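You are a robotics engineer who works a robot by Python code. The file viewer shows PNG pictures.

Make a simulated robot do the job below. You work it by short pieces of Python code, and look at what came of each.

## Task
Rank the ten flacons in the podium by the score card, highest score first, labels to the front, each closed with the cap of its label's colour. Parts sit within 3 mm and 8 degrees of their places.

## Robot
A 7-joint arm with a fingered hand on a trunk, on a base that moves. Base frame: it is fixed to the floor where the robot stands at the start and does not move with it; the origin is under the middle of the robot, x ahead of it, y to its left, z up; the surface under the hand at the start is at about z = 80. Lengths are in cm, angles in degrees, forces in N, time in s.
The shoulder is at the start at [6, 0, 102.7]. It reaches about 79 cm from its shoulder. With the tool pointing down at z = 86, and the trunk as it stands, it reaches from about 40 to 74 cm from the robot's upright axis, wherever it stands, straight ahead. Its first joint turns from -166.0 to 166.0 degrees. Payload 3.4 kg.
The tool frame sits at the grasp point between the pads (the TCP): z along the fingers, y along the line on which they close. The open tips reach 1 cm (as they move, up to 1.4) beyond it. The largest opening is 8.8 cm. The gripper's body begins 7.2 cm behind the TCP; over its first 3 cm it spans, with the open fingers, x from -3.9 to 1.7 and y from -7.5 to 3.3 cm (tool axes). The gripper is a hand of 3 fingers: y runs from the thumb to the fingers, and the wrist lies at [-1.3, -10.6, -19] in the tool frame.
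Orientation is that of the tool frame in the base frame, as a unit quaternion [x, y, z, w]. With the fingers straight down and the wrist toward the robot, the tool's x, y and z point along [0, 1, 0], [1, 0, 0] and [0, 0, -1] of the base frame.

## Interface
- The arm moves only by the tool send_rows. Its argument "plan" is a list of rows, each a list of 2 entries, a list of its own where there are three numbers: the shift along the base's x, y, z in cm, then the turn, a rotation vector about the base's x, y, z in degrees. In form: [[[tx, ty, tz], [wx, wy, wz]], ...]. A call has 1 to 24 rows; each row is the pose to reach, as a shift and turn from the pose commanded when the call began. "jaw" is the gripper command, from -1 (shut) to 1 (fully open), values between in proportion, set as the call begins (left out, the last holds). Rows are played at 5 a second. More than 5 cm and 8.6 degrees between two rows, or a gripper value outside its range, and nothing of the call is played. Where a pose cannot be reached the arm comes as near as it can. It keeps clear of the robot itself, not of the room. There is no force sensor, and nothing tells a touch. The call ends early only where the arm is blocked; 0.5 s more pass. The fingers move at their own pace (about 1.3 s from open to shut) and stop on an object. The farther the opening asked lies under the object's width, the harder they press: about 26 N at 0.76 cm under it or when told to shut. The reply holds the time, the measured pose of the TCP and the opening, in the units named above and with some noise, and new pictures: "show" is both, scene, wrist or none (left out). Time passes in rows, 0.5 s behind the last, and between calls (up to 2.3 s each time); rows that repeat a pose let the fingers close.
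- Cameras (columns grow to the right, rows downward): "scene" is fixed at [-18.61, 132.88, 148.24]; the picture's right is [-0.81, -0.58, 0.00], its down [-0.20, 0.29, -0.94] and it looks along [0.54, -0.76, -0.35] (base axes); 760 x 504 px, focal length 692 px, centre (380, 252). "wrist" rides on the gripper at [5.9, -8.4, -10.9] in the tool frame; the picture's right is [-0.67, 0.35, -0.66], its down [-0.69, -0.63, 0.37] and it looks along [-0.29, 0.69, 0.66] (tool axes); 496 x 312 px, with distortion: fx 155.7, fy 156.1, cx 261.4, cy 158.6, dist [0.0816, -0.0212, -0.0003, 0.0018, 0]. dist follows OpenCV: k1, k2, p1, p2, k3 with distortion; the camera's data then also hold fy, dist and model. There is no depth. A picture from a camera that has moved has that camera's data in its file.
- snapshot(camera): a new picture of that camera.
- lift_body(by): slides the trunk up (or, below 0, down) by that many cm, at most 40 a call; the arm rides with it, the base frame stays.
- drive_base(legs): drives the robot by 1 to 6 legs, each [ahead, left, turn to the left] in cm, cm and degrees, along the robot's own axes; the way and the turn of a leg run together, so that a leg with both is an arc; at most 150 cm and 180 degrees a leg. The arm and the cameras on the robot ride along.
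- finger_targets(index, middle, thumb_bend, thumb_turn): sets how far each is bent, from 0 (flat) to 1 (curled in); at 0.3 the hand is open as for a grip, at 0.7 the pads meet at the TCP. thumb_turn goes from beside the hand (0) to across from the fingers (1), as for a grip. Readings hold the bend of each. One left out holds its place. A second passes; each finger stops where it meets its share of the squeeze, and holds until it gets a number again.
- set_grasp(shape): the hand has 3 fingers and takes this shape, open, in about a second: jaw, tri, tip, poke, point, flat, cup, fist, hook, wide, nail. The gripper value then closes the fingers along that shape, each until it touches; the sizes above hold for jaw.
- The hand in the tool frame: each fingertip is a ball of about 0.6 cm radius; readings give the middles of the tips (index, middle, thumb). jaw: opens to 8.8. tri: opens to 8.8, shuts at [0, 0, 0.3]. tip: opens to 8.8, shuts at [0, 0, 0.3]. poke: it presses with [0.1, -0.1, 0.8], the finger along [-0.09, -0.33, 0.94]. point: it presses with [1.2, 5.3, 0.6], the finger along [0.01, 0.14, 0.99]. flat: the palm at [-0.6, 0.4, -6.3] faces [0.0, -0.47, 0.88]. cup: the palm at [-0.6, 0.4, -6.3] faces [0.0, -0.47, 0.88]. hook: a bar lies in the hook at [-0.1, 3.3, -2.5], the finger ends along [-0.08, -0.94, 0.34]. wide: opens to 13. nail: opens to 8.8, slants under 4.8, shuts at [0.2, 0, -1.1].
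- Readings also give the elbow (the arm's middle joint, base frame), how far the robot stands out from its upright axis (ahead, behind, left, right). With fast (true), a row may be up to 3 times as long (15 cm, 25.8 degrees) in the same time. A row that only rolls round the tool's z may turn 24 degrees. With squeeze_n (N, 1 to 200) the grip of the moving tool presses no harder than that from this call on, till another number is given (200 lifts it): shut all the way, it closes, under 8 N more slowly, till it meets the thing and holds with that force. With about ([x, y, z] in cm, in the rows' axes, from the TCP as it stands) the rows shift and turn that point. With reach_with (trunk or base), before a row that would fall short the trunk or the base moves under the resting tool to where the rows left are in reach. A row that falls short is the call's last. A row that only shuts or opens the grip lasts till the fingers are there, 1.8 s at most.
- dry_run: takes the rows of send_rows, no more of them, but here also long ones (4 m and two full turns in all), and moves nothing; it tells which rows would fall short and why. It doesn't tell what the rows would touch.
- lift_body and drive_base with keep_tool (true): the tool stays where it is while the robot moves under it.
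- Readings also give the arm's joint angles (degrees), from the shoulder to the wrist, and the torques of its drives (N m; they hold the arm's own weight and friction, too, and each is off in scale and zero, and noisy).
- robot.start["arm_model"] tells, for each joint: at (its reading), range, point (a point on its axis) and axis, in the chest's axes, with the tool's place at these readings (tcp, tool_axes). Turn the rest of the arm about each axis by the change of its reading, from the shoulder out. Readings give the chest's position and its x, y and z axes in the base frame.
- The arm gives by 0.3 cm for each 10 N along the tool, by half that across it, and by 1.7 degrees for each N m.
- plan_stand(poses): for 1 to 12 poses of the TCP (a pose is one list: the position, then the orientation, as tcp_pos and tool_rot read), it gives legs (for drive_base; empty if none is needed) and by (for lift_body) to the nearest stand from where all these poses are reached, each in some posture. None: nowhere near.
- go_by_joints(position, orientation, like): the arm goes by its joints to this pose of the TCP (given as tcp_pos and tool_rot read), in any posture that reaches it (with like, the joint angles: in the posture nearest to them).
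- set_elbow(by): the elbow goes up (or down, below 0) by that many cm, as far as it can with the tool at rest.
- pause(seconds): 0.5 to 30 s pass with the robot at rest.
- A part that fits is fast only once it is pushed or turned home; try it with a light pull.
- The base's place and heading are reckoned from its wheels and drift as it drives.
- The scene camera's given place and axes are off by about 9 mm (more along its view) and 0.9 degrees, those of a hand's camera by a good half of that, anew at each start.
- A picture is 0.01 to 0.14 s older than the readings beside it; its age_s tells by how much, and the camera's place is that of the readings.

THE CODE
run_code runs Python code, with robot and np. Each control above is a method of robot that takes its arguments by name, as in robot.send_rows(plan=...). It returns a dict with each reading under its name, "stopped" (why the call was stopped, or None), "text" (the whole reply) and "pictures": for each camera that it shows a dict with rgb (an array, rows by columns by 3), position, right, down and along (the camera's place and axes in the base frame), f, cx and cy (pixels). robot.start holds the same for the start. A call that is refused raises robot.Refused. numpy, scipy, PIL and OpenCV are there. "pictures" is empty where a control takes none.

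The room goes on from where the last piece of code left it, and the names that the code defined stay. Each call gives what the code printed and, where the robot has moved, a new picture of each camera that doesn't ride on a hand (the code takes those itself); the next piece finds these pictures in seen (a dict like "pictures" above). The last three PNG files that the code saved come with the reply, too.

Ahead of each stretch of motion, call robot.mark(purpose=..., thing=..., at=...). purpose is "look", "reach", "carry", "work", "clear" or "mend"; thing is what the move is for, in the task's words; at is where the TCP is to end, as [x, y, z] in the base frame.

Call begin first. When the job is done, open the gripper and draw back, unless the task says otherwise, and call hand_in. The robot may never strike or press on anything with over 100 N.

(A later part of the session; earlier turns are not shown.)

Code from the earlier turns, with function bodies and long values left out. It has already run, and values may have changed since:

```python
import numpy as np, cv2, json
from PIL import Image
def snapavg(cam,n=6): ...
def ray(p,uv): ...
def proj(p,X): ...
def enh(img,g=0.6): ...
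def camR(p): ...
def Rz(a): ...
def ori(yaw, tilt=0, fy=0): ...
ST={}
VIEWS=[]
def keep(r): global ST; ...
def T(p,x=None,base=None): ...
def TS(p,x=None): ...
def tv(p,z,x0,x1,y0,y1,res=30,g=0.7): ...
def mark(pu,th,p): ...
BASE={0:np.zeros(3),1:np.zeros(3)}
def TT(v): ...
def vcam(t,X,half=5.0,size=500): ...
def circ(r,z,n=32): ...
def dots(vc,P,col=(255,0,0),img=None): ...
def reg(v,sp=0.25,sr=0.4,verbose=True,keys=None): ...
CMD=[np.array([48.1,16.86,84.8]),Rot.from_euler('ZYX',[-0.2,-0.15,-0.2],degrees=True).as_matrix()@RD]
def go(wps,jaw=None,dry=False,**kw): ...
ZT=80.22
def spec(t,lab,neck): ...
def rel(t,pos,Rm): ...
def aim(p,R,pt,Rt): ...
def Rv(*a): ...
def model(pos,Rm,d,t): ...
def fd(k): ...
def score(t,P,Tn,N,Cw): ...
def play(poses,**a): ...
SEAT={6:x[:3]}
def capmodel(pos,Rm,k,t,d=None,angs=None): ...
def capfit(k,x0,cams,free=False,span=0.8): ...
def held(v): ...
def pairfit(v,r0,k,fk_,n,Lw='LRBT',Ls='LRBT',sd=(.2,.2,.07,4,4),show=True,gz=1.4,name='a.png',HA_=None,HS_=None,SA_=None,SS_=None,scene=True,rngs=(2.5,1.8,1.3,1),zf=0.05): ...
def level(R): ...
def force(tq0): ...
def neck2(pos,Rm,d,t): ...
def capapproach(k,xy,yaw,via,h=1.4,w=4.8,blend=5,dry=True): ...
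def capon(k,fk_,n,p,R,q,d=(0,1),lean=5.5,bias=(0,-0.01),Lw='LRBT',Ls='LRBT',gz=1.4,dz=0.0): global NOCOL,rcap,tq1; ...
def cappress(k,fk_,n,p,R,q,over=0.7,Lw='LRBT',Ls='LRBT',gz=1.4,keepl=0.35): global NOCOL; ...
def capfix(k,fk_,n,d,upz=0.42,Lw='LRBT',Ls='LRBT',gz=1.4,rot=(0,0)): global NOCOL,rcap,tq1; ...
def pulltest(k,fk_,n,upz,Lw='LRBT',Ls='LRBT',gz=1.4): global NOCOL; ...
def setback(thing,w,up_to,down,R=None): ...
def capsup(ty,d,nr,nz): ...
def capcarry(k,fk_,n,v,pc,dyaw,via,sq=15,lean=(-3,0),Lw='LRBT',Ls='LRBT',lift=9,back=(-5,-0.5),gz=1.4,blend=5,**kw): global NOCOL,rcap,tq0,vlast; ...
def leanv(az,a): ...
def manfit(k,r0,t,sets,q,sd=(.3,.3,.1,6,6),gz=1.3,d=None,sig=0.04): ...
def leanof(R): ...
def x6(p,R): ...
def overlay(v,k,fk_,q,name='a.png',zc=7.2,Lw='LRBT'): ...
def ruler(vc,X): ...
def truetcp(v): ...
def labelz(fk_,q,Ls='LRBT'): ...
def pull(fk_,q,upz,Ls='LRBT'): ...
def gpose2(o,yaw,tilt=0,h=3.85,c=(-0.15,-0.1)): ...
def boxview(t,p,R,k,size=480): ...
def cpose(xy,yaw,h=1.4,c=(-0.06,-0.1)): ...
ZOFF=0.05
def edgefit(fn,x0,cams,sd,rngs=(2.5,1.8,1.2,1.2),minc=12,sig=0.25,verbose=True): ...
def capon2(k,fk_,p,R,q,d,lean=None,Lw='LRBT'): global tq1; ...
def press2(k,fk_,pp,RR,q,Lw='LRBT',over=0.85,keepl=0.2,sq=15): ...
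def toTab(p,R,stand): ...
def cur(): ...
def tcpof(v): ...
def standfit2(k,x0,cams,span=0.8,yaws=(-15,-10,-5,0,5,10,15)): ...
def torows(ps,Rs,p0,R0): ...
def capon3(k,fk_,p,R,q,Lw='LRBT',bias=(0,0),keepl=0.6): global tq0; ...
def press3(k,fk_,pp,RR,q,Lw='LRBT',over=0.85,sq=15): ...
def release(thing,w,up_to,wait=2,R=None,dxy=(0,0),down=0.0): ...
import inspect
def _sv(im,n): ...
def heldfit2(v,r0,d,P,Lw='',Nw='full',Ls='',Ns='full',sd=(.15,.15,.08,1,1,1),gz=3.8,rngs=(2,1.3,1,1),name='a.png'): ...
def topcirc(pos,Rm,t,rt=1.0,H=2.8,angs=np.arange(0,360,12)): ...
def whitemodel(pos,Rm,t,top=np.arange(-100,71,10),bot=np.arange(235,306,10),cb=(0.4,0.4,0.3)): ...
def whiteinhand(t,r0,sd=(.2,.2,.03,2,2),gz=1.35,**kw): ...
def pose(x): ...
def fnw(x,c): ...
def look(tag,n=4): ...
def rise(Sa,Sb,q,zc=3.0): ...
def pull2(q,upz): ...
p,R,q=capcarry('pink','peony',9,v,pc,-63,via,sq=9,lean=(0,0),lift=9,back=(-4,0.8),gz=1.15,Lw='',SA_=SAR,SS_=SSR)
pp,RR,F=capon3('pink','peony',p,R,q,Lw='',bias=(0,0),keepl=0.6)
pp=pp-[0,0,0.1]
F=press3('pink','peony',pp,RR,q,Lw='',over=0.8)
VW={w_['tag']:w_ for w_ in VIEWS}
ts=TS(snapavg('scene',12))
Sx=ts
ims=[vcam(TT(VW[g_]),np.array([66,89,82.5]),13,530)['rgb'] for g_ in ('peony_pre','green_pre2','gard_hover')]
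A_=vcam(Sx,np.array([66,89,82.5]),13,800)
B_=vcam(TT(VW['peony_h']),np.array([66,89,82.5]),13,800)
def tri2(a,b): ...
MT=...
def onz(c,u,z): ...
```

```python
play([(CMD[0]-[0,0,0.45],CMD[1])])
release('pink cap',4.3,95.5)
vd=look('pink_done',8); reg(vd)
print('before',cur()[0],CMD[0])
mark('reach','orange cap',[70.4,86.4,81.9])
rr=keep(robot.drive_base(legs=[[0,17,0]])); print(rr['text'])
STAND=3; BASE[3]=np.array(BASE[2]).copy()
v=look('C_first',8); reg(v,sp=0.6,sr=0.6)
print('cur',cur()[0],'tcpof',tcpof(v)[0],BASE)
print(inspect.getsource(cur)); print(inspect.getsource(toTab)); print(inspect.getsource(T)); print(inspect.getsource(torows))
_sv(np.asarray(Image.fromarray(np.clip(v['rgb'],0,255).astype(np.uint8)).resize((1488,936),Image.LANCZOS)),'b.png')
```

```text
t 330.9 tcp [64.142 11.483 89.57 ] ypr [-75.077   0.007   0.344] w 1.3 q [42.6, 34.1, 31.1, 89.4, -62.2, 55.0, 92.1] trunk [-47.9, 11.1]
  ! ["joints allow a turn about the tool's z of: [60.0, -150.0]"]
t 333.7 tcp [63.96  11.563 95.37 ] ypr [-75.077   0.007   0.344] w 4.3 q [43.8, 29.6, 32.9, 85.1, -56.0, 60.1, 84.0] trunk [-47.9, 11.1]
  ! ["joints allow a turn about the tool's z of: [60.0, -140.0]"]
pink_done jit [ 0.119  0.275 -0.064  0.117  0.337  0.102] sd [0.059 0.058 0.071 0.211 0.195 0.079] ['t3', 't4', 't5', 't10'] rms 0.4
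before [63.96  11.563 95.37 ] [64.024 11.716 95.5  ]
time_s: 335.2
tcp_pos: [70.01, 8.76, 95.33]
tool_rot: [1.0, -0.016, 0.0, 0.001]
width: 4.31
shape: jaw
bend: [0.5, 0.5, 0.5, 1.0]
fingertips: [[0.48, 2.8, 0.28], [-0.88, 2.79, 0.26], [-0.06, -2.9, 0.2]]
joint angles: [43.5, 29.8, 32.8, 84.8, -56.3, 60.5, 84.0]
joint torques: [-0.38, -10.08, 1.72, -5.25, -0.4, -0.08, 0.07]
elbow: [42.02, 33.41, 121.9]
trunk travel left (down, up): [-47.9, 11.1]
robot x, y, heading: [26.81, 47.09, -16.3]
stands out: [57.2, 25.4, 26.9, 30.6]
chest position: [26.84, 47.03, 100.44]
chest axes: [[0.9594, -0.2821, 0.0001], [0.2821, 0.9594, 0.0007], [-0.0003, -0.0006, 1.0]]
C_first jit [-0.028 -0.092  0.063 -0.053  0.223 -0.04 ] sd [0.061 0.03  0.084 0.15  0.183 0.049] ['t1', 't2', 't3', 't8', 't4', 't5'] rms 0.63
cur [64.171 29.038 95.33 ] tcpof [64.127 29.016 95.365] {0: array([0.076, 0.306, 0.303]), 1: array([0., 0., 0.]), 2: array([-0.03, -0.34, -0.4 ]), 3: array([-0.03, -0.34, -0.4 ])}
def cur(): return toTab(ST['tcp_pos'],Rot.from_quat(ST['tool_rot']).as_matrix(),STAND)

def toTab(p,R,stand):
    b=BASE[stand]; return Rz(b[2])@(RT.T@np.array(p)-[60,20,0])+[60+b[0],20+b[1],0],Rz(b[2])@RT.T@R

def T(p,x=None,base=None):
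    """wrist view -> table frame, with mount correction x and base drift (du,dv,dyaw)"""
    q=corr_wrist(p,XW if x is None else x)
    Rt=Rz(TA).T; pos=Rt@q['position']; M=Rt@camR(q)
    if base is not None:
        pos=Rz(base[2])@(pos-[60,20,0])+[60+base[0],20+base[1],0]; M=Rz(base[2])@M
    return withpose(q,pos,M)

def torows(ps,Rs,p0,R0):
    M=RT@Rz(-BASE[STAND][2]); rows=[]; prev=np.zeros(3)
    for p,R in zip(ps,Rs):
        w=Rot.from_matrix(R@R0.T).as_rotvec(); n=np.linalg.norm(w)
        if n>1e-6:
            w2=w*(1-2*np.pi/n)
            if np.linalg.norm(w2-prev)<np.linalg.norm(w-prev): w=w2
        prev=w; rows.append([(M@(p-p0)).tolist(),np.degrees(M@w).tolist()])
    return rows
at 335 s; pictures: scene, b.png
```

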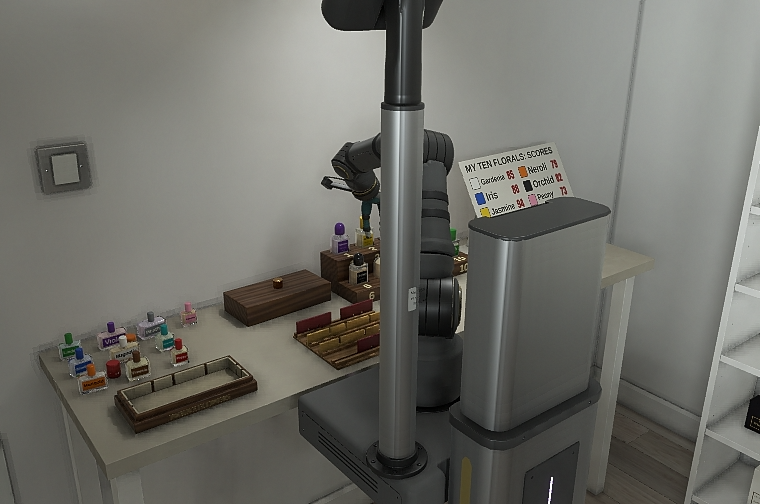

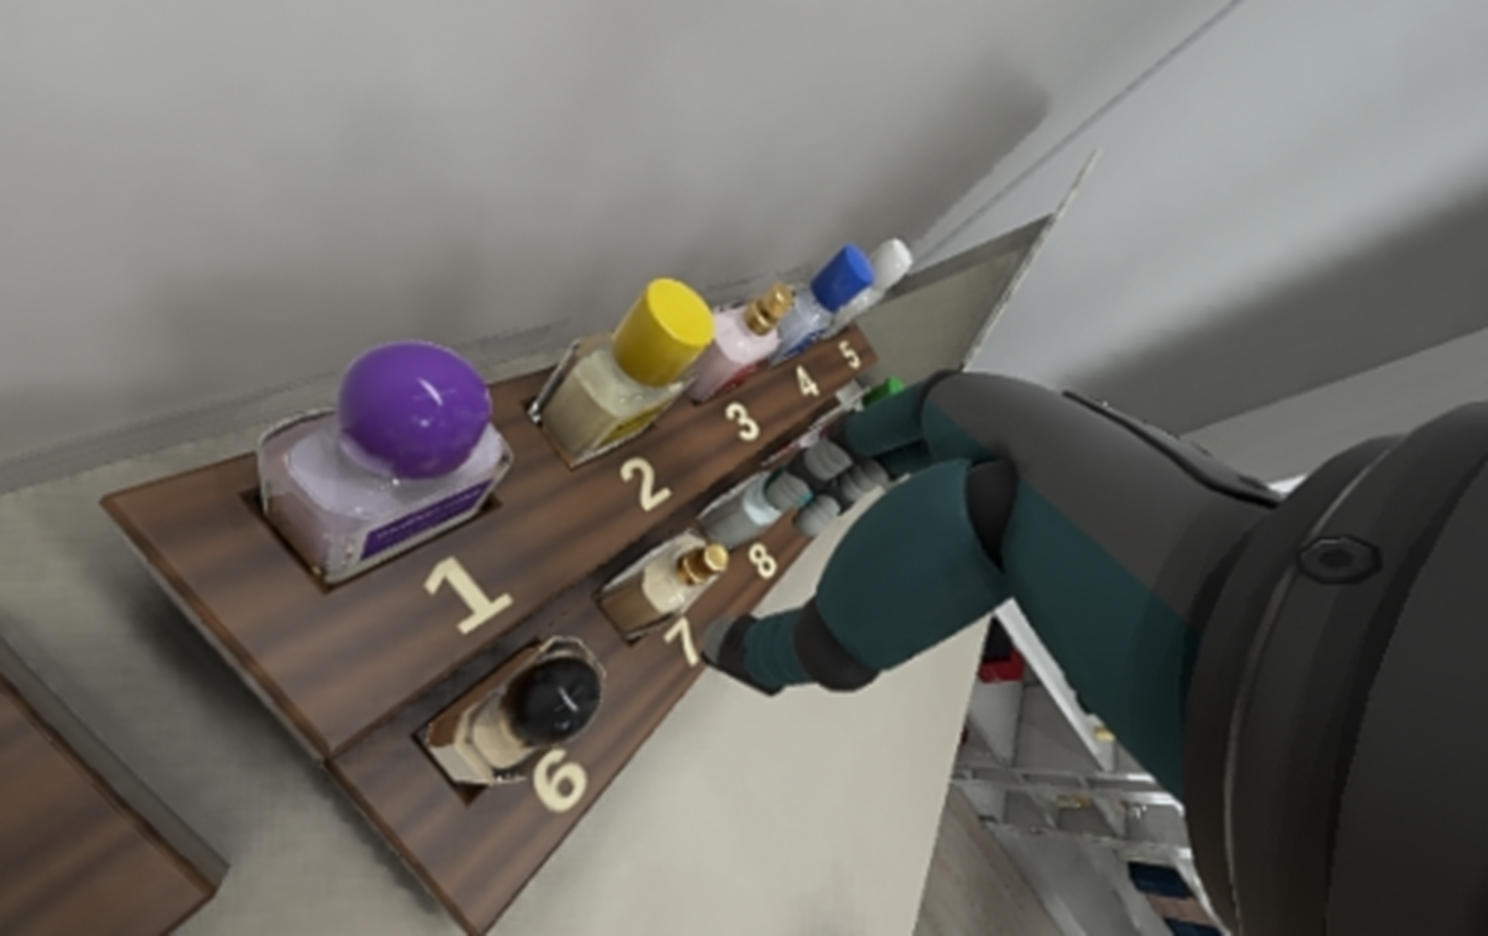

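```python
BASE[3]=np.array([-0.12,-0.68,-0.5]); v['jit']=np.zeros(6); reg(v)
CMD[0],CMD[1]=cur(); CMD[0]=CMD[0]+[0.0,0.05,0.1]
def cpose2(xy,yaw,tilt,h=1.4,c=(-0.06,-0.1)):
    R=ori(yaw,tilt); return np.r_[xy[:2],ZT+h-ZOFF]-R@[c[0],c[1],0.3],R
xyo=np.array([70.45,86.38]); G=cpose2(xyo,93,10); print(G[0])
H=(G[0]+[-0.2,0,6.3],G[1])
wps=[(np.array([60.5,42,97.5]),ori(-35)),(np.array([61,64,97.0]),ori(45,5)),(np.array([68.5,84,93.0]),G[1]),H]
go(wps+[G],dry=True,wmax=8.3)
top=SEAT[7]+[0,0,1.7]
go(wps+[G,(G[0]+[0,0,10],None),(np.array([59,55,96.0]),None),(top+[-4,0.5,9.7],Rz(-13)@G[1]),(top+[0,0,8.4],None),(top+[0,0,5],None)],dry=True)
Gr=cpose2([61.8,92.4],86,0)
top3=SEAT[3]+[0,0,1.7]
go(wps[:2]+[(Gr[0]+[0,0,8],Gr[1]),Gr,(Gr[0]+[0,0,10],None),(np.array([59,55,99.0]),ori(20)),(top3+[-6,1,10],ori(-35)),(top3+[0,0,9.4],None),(top3+[0,0,5],None)],dry=True)
```

```text
C_first jit [ 0.021  0.258  0.067 -0.043  0.199  0.06 ] sd [0.058 0.028 0.078 0.139 0.177 0.048] ['t1', 't2', 't3', 't8', 't4', 't5'] rms 0.62
[70.334 86.477 81.854]
26 rows; every row is in reach
44 rows; every row is in reach
47 rows; every row is in reach
at 335 s; pictures: scene
```

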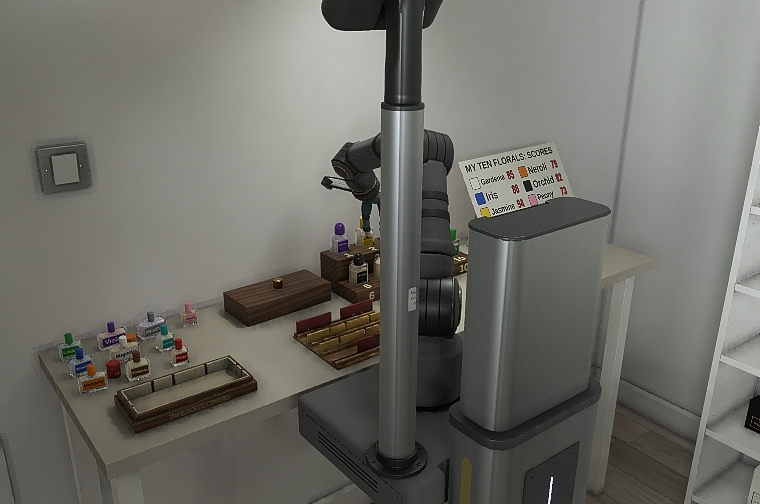

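```python
mark('reach','orange cap',G[0])
go(wps,dry=True,wmax=8.3,blend=6)
go(wps,wmax=8.3,blend=6); print(ST['elbow'])
v=look('orange_hover',8); t=TT(v)
x=capfit('orange',xyo,[held(v)],span=0.7); print('off',CMD[0]-tcpof(v)[0])
vc=vcam(t,np.r_[x,81.6],7,700); _sv(dots(vc,capmodel(np.r_[x,ZT],np.eye(3),'orange',t)[0]),'a.png')
_sv(tv(t,ZT+3.2,55,78,76,100,res=35),'b.png')
ts=TS(snapavg('scene',8)); _sv(vcam(ts,np.array([68,87,88.]),14,800)['rgb'],'c.png')
```

```text
24 rows; every row is in reach
t 340.7 tcp [70.27  86.449 88.18 ] ypr [ 92.872   0.724 -10.029] w 4.31 q [-10.8, 67.7, 40.5, 36.3, -6.9, 59.1, -72.2] trunk [-47.9, 11.1]
  ! ["joints allow a turn about the tool's z of: [130.0, 0.0]"]
[57.84, 45.3, 107.85]
coarse [70.25 86.38] 30.4
fit [70.284 86.372] sd [0.015 0.017] n [32] med 0.18
off [-0.073 -0.008 -0.133]
at 341 s; pictures: scene, a.png, b.png, c.png
```

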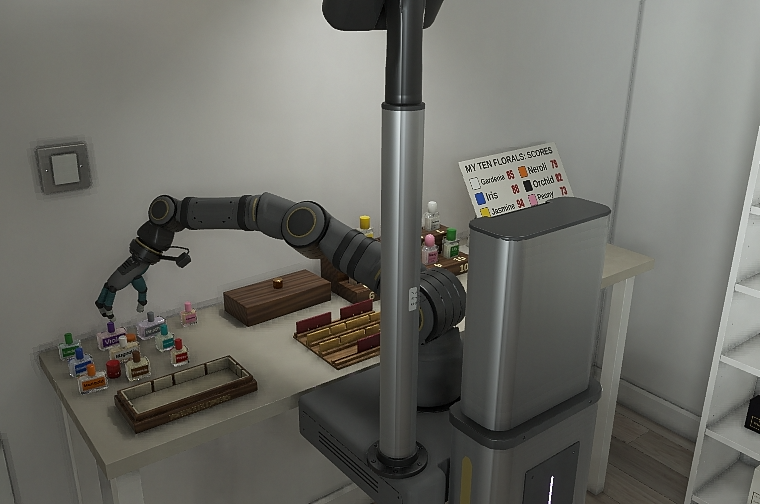

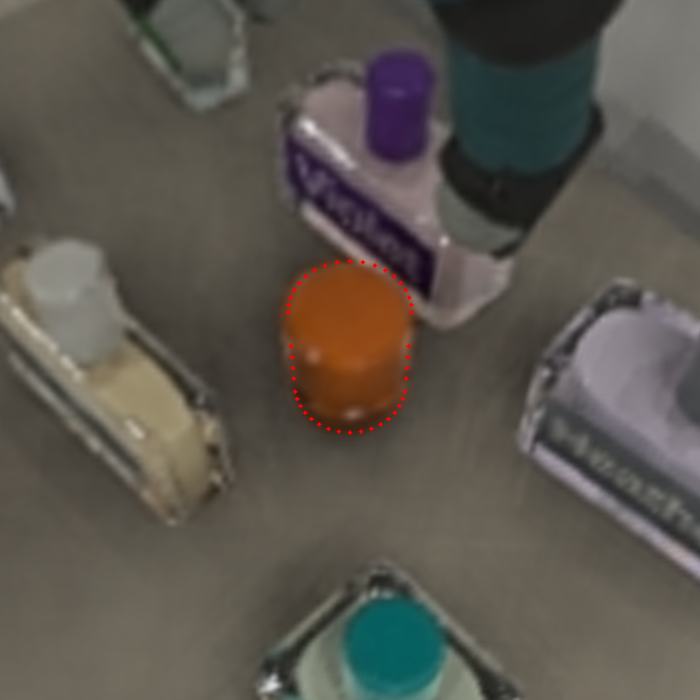

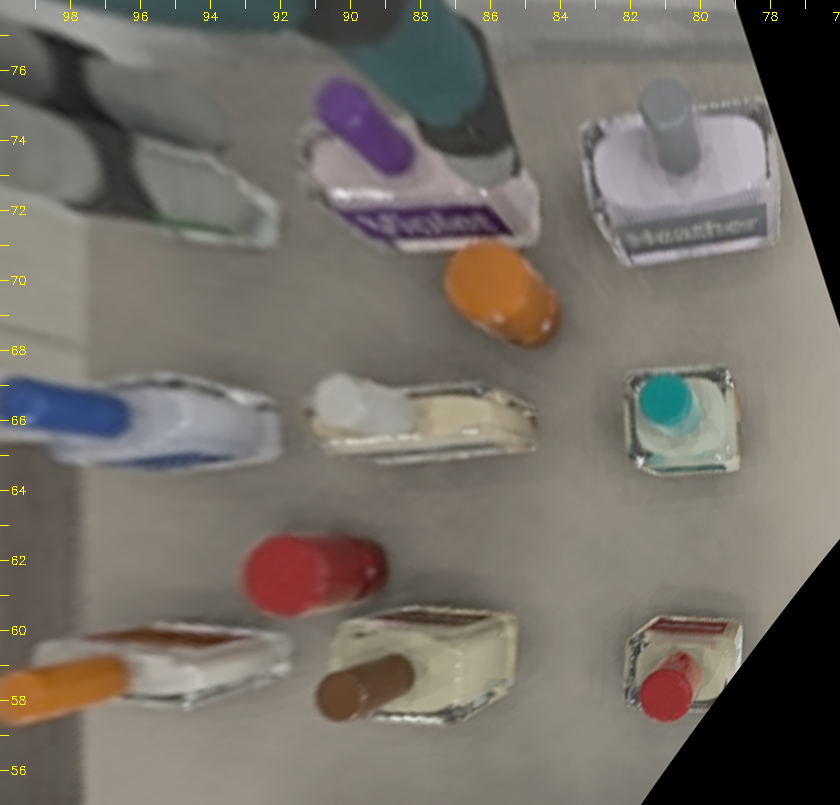

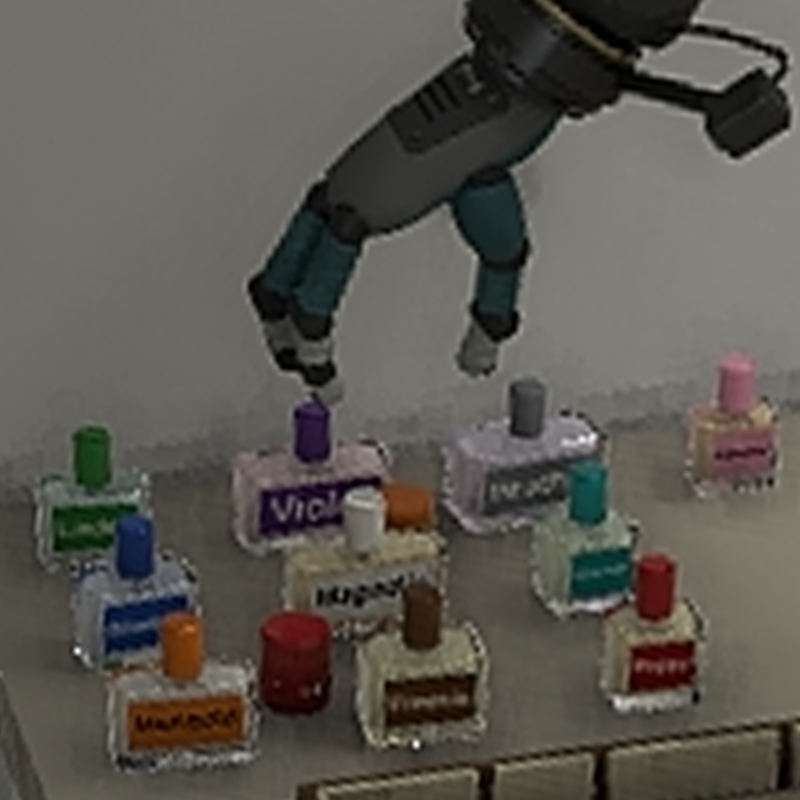

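```python
xr=capfit('red',[61.7,92.3],[TT(v)],span=0.7); print('red',xr)
off=CMD[0]-tcpof(v)[0]; G=cpose2(x,93,10); G=(G[0]+off+[0,0,0.05],G[1])
go([(G[0]+[0,0,3.8],G[1]),G],vend=0.2,vmax=3); print(ST['elbow'])
v=look('orange_pre',8); x=capfit('orange',x,[held(v)],span=0.4); pc=np.r_[x,ZT]
print('rel tool',tcpof(v)[1].T@(pc+[0,0,1.4]-tcpof(v)[0]))
vc=vcam(TT(v),pc+[0,0,1.4],5,700); _sv(dots(vc,capmodel(pc,np.eye(3),'orange',held(v))[0]),'a.png')
```

```text
coarse [61.5 92.4] 30.2
fit [61.508 92.342] sd [0.012 0.016] n [44] med 0.16
red [61.508 92.342]
t 342.9 tcp [70.053 86.236 81.83 ] ypr [ 92.872   0.724 -10.029] w 4.31 q [-9.1, 71.6, 40.2, 42.3, -6.7, 50.8, -75.3] trunk [-47.9, 11.1]
  ! ["joints allow a turn about the tool's z of: [130.0, 0.0]"]
[58.58, 44.37, 106.23]
coarse [70.184 86.072] 24.6
fit [70.14  86.053] sd [0.013 0.016] n [32] med 0.18
rel tool [-0.209 -0.189  0.292]
at 343 s; pictures: scene, a.png
```

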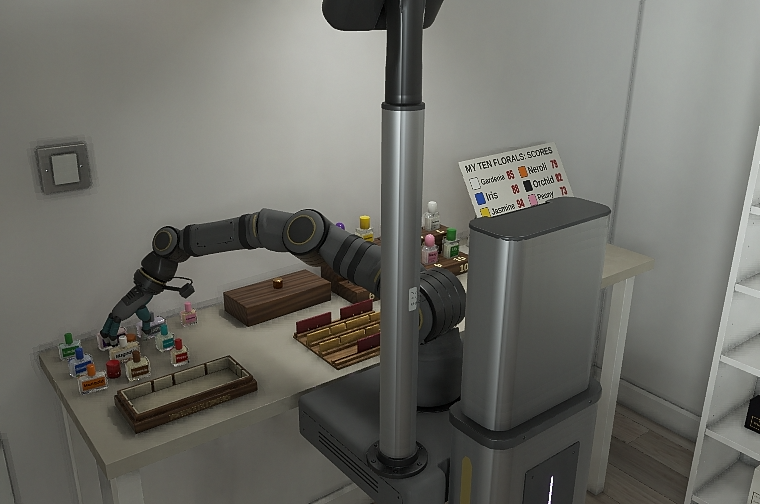

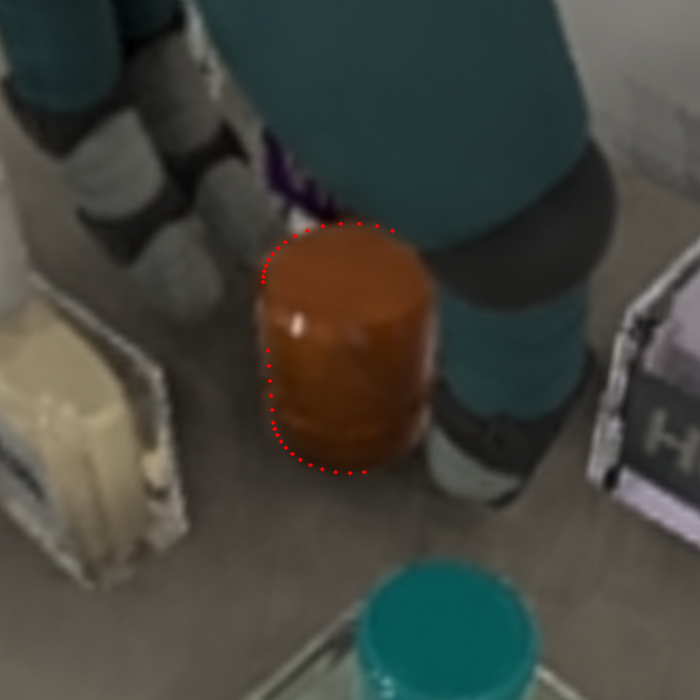

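```python
via=[(np.array([62,68,94.5]),None),(np.array([58.5,40,95.0]),Rz(-13)@CMD[1])]
p,R,q=capcarry('orange','neroli',7,v,pc,-13,via,sq=9,lean=(0,0),lift=9,back=(-4,0.8),gz=1.4,Lw='LRBT',scene=False)
v=VIEWS[-1]; _sv(np.asarray(Image.fromarray(np.clip(v['rgb'],0,255).astype(np.uint8)).resize((1488,936),Image.LANCZOS)),'b.png')
```

```text
t 344.7 tcp [70.053 86.236 81.84 ] ypr [ 92.872   0.724 -10.029] w 1.86 q [-9.1, 71.6, 40.2, 42.3, -6.7, 50.8, -75.3] trunk [-47.9, 11.1]
  ! ["joints allow a turn about the tool's z of: [130.0, 0.0]"]
  tips [[0.51, 1.2, 0.32], [-0.91, 1.46, 0.3], [0.19, -1.81, 0.11]] bend [0.64, 0.63, 0.59, 1.0]
fit [ 0.025 -0.043 -0.006 -0.538 -2.057  0.     0.   ] sd [0.025 0.032 0.029 1.509 1.321 0.06  0.05 ] n [30] med 0.25
at grip [ 0.074 -0.055  0.005] [-0.534 -2.051]
19 rows; every row is in reach
t 349.2 tcp [63.99  26.817 92.43 ] ypr [80.1   -0.029 -8.013] w 1.74 q [43.1, 76.2, 37.2, 7.6, 1.4, 106.9, -112.4] trunk [-47.9, 11.1]
  ! ["joints allow a turn about the tool's z of: [0.0, 0.0]"]
[47.44, 24.23, 104.5] [[0.52, 1.12, 0.33], [-0.95, 1.46, 0.28], [0.05, -1.74, 0.2]]
orange_over jit [ 0.055  0.121 -0.067  0.21  -0.046 -0.037] sd [0.12  0.128 0.091 0.351 0.357 0.13 ] ['t6', 't7', 't8'] rms 1.54
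fit [ 0.122  0.     0.    -0.384 -1.509  0.     0.    -0.01   0.017 -0.006  0.149] sd [0.039 0.038 0.043 1.327 1.37  0.1   0.1   0.024 0.025 0.047 0.518] n [79] med 0.22
cap-neck [0.099 0.154 8.333] lean [ 0.059 -1.484] flacon-pocket [ 0.087 -0.015 -1.356]
at 349 s; pictures: scene, a.png, b.png
```

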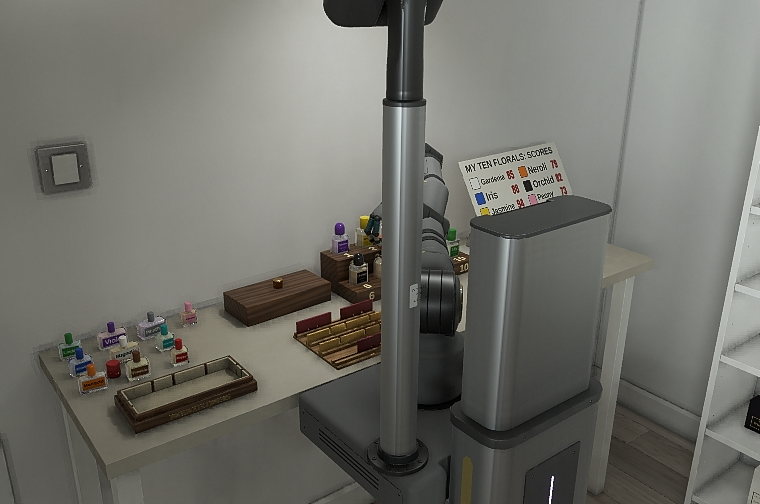

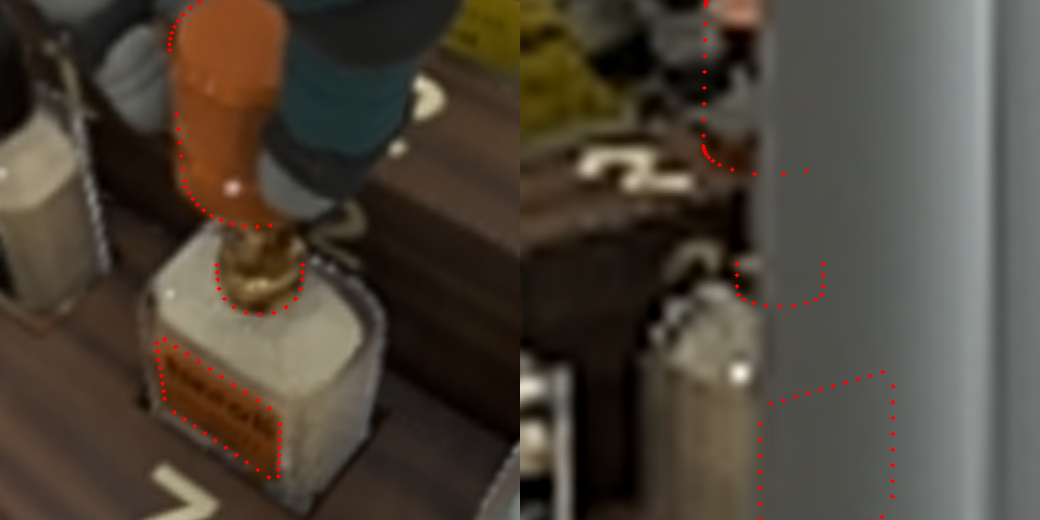

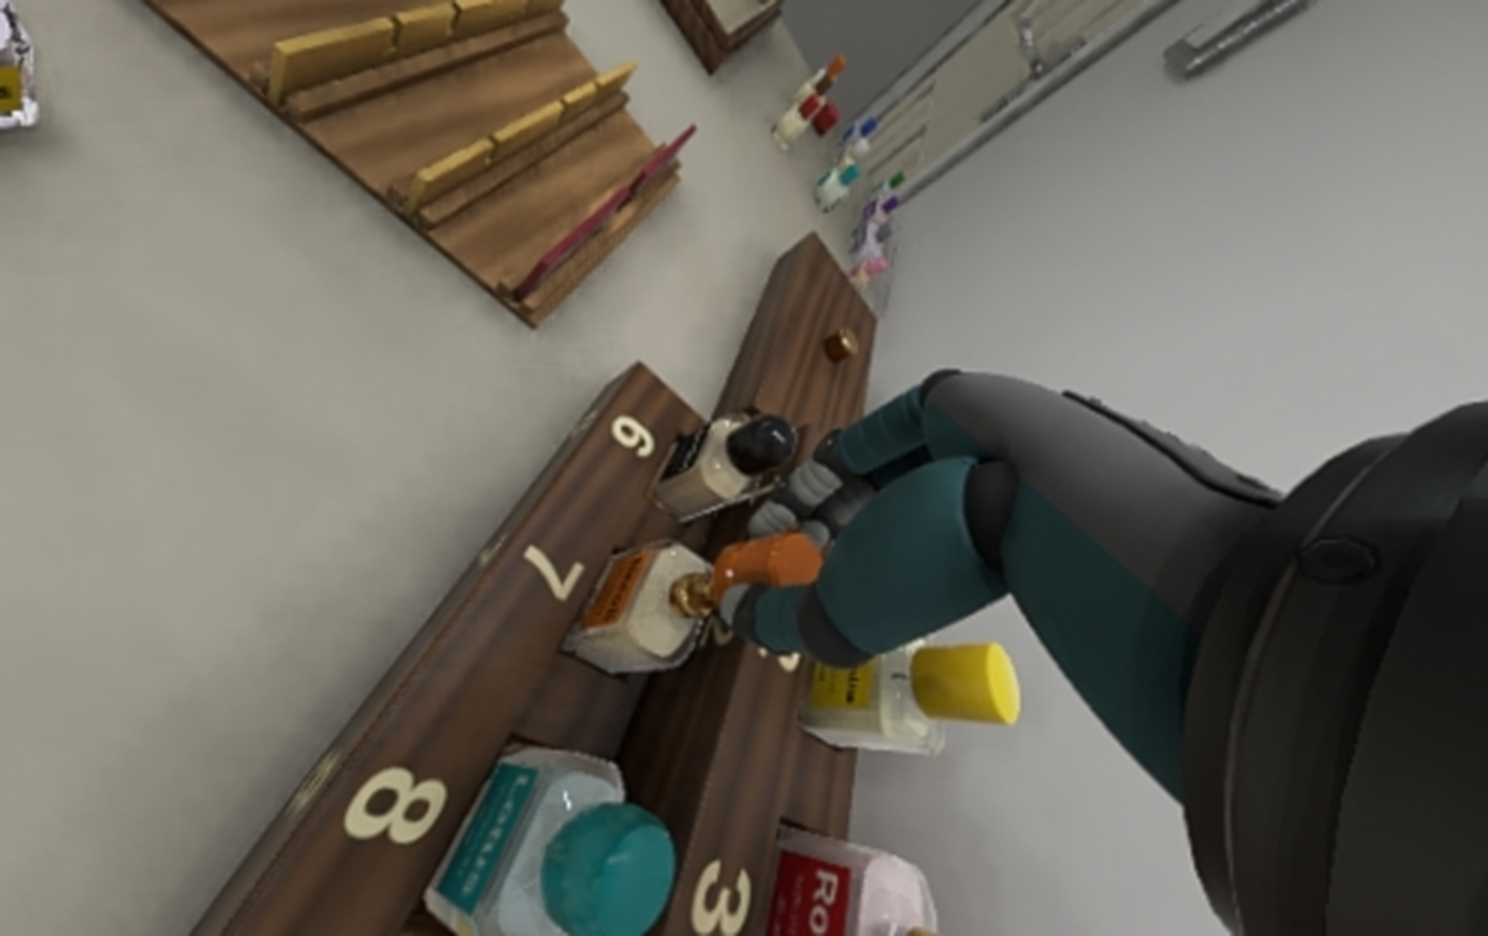

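```python
r0=rel(TT(v),p,R)
Rt=Rz(-8)@level(R)
play([aim(p,R,q+[0.05,0.07,8.25],Rz(-4)@Rv(0,-0.7,0)@level(R)),aim(p,R,q+[0,0,8.1],Rt)])
v=look('orange_over2',10); reg(v)
p,R,q=pairfit(v,r0,'orange','neroli',7,Lw='LRBT',sd=(.1,.1,.05,2,2),gz=1.4,scene=False,show=False)
t=TT(v); vc=vcam(t,q+[0,0,8.0],3.2,750)
_sv(np.hstack([np.asarray(enh(vc['rgb'],0.7)),np.asarray(enh(dots(vc,np.vstack([capmodel(p,R,'orange',t)[0],topcirc(p,R,t,1.12,2.8)[0],neck2(q,np.eye(3),fd('neroli'),t)[0]])),0.7))]),'a.png')
```

```text
t 350.7 tcp [64.047 26.531 92.11 ] ypr [72.144  0.327 -6.229] w 1.74 q [52.9, 65.3, 41.5, 32.9, 0.0, 92.1, -105.1] trunk [-47.9, 11.1]
  ! ["joints allow a turn about the tool's z of: [220.0, 0.0]"]
orange_over2 jit [ 0.254 -0.114 -0.11   1.129  0.738 -0.291] sd [0.276 0.132 0.102 0.374 0.835 0.13 ] ['t1', 't6', 't7', 't8'] rms 6.48
fit [ 0.022 -0.005  0.     0.607 -0.612  0.     0.     0.059 -0.069  0.003 -0.798] sd [0.038 0.031 0.042 1.162 1.459 0.1   0.1   0.024 0.025 0.047 0.522] n [80] med 0.17
cap-neck [ 0.15  -0.212  8.074] lean [1.473 0.446] flacon-pocket [ 0.156 -0.102 -1.347]
at 351 s; pictures: scene, a.png
```

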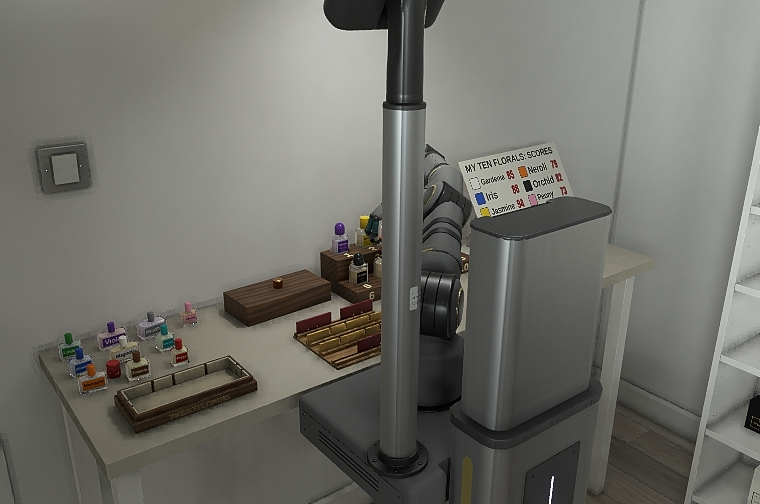

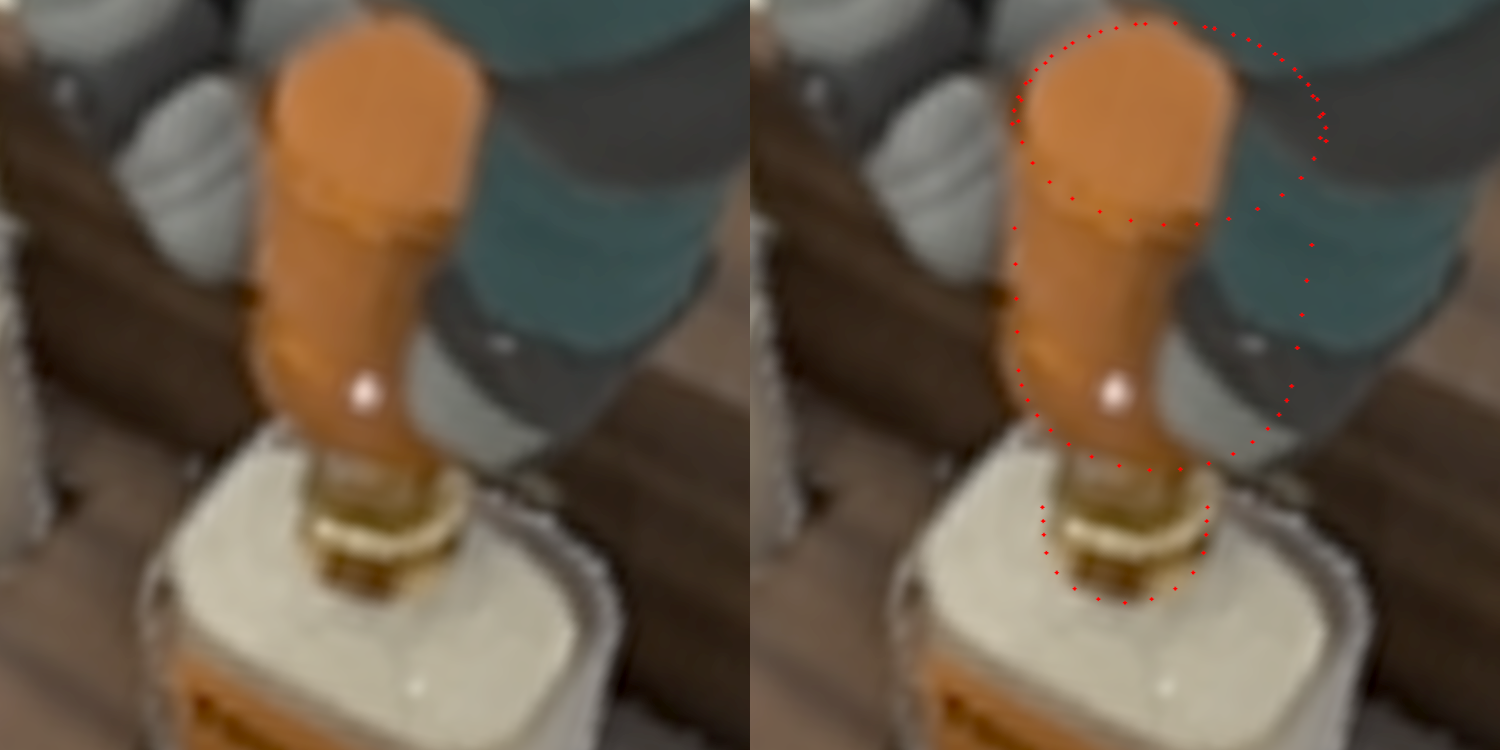

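```python
v['jit']=np.zeros(6); reg(v,keys=['t6','t7','t8'])
p,R,q=pairfit(v,r0,'orange','neroli',7,Lw='LRBT',sd=(.1,.1,.05,2,2),gz=1.4,scene=False,show=False)
t=TT(v); vc=vcam(t,q+[0,0,7.6],2.6,750); g_=vc['rgb'].astype(float)
lum=np.clip((g_@[0.3,0.59,0.11])*1.5,0,255); vl=dict(vc); vl['rgb']=np.repeat(lum[...,None],3,2).astype(vc['rgb'].dtype)
pts=np.vstack([capmodel(p,R,'orange',t)[0],topcirc(p,R,t,1.12,2.8)[0],neck2(q,np.eye(3),fd('neroli'),t)[0],circ(0.76,6.45)[::3]+q,circ(0.59,7.0)[::3]+q])
_sv(np.hstack([dots(vl,pts),np.asarray(enh(dots(vc,pts),0.7))]),'a.png')
vc=vcam(t,q+[0,0,4],5,750); _sv(np.asarray(enh(dots(vc,model(q,np.eye(3),fd('neroli'),spec(t,'LRBT',''))[0]),0.7)),'b.png')
print(camR(vc)[:,0])
```

```text
orange_over2 jit [-0.007  0.146 -0.133  0.268  0.021  0.015] sd [0.118 0.129 0.079 0.343 0.352 0.134] ['t6', 't7', 't8'] rms 1.81
fit [ 0.022 -0.003 -0.001  0.683 -0.657  0.     0.    -0.015  0.    -0.011  0.015] sd [0.038 0.03  0.041 1.163 1.437 0.1   0.1   0.024 0.022 0.047 0.49 ] n [80] med 0.16
cap-neck [ 0.087 -0.151  8.096] lean [ 0.684 -0.316] flacon-pocket [ 0.082 -0.032 -1.361]
[ 0.522 -0.853  0.   ]
at 351 s; pictures: a.png, b.png
```

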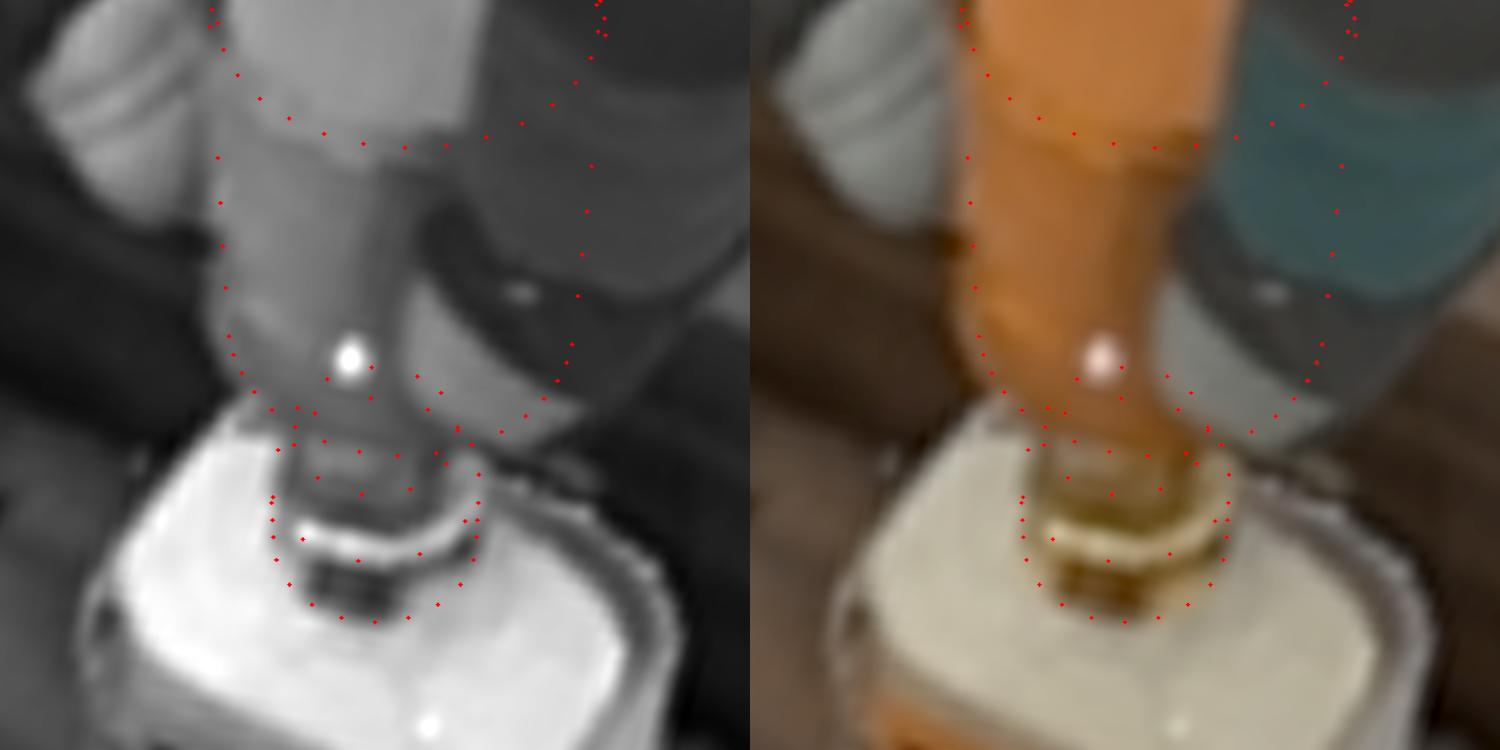

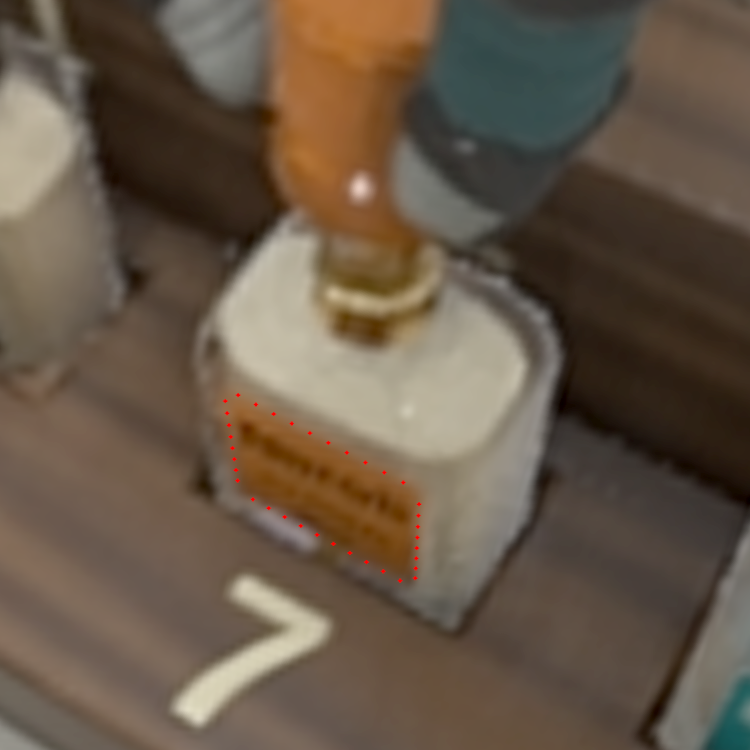

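```python
_reg0=reg if '_reg0' not in globals() else _reg0
KEYS=['t6','t7','t8']
def reg(v,sp=0.25,sr=0.4,verbose=True,keys=None): return _reg0(v,sp,sr,verbose,KEYS if keys is None else keys)
rcap=rel(TT(v),p,R); tq0=np.array(ST['joint torques'])
pp,RR,F=capon3('orange','neroli',p,R,q,Lw='LRBT',bias=(0.02,-0.1),keepl=0.7)
```

```text
t 352.1 tcp [63.888 26.64  90.23 ] ypr [72.144  0.327 -6.229] w 1.74 q [54.5, 65.0, 41.4, 37.9, 0.2, 88.3, -106.3] trunk [-47.9, 11.1]
  ! ["joints allow a turn about the tool's z of: [220.0, 0.0]"]
landed F [-0.375  0.746  0.144]
t 353.2 tcp [64.015 26.668 89.87 ] ypr [72.144  0.327 -6.229] w 1.76 q [54.6, 65.2, 41.3, 38.4, 0.1, 87.8, -106.5] trunk [-47.9, 11.1]
  ! ["joints allow a turn about the tool's z of: [220.0, 0.0]"]
[[0.56, 1.35, 0.34], [-0.86, 1.45, 0.4], [0.0, -1.92, 0.3]] F [ 0.518  0.683 -0.298]
flacon shift [0.002 0.046 0.007]
cap if rigid [0.06  0.044 5.793]
at 353 s; pictures: scene, a.png
```

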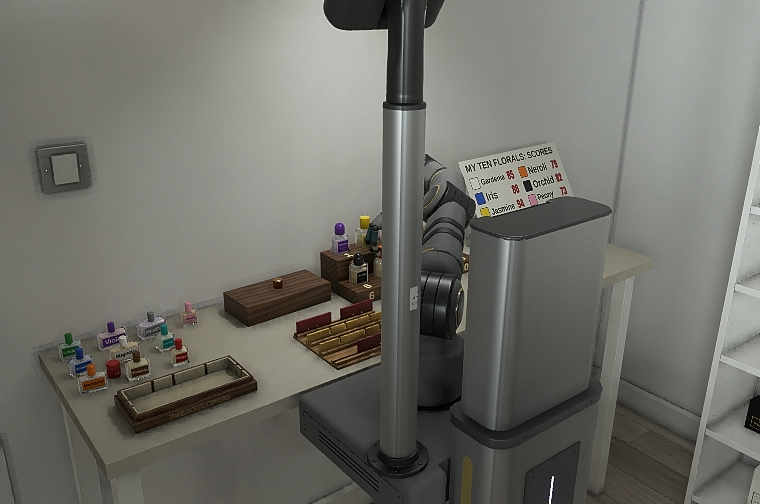

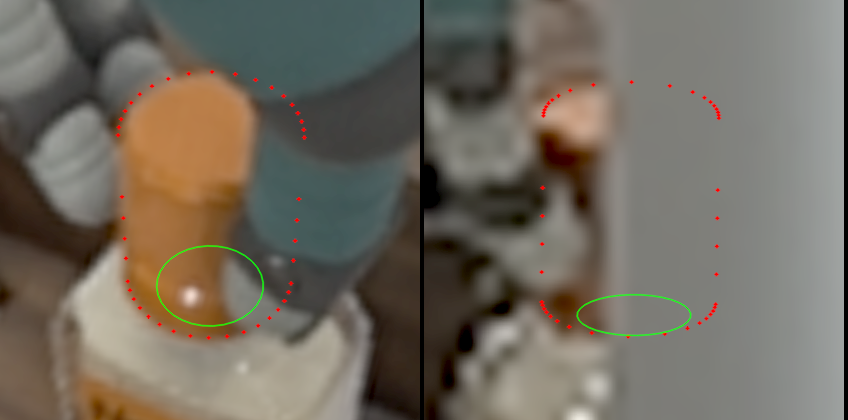

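```python
F=press3('orange','neroli',pp,RR,q,Lw='LRBT',over=0.8)
def wristz(v,fk_,q,Lw='LRBT'):
    t=spec(TT(v),Lw,''); fn=lambda x,t: model(q+x[:3],np.eye(3),fd(fk_),t)
    best=max(np.arange(-0.3,0.9,0.05),key=lambda z: score(t,*fn(np.array([0,0,z]),t)))
    return edgefit(fn,[0,0,best],[t],[.05,.05,.3],minc=5,rngs=(1.5,1),verbose=False)
def pull3(k,fk_,q,upz,Lw='LRBT'):
    va=VIEWS[-1]; Sa=TS(snapavg('scene',10)); za=wristz(va,fk_,q,Lw); c0,R0c=CMD[0].copy(),CMD[1].copy()
    play([(c0+[0,0,d*upz],R0c) for d in (0.5,0.85,1)])
    vb=look(k+'_pull',8); reg(vb,verbose=False); Sb=TS(snapavg('scene',10)); zb=wristz(vb,fk_,q,Lw)
    print('flacon',za,'->',zb,'F',force(tq0))
    _sv(np.hstack([np.asarray(enh(vcam(c,q+[0,0,4.5],5.5,380)['rgb'],0.7)) for c in (TT(va),TT(vb),Sa,Sb)]),'c.png'); return zb[2]-za[2]
if F[2]>7: dz=pull3('orange','neroli',q,1.25)
```

```text
t 354.3 tcp [63.854 26.682 89.69 ] ypr [72.115  0.223 -6.563] w 1.76 q [55.3, 64.8, 41.4, 40.0, 0.3, 86.7, -106.9] trunk [-47.9, 11.1]
  ! ["joints allow a turn about the tool's z of: [220.0, -10.0]"]
[[0.55, 1.04, 0.16], [-0.86, 1.33, 0.28], [0.08, -1.66, 0.26]] F [ 1.786 -0.751 10.227]
flacon shift [-0.024  0.068 -0.002]
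cap if rigid [-0.075  0.077  5.56 ]
t 355.3 tcp [63.964 26.631 90.3  ] ypr [72.146  0.293 -6.338] w 1.42 q [54.6, 64.9, 41.3, 38.0, 0.3, 88.4, -106.3] trunk [-47.9, 11.1]
  ! ["joints allow a turn about the tool's z of: [220.0, 0.0]"]
flacon [-0.011  0.071 -0.027] -> [ 0.025 -0.002  0.353] F [ 1.726  0.38  -2.511]
at 355 s; pictures: scene, b.png, c.png
```

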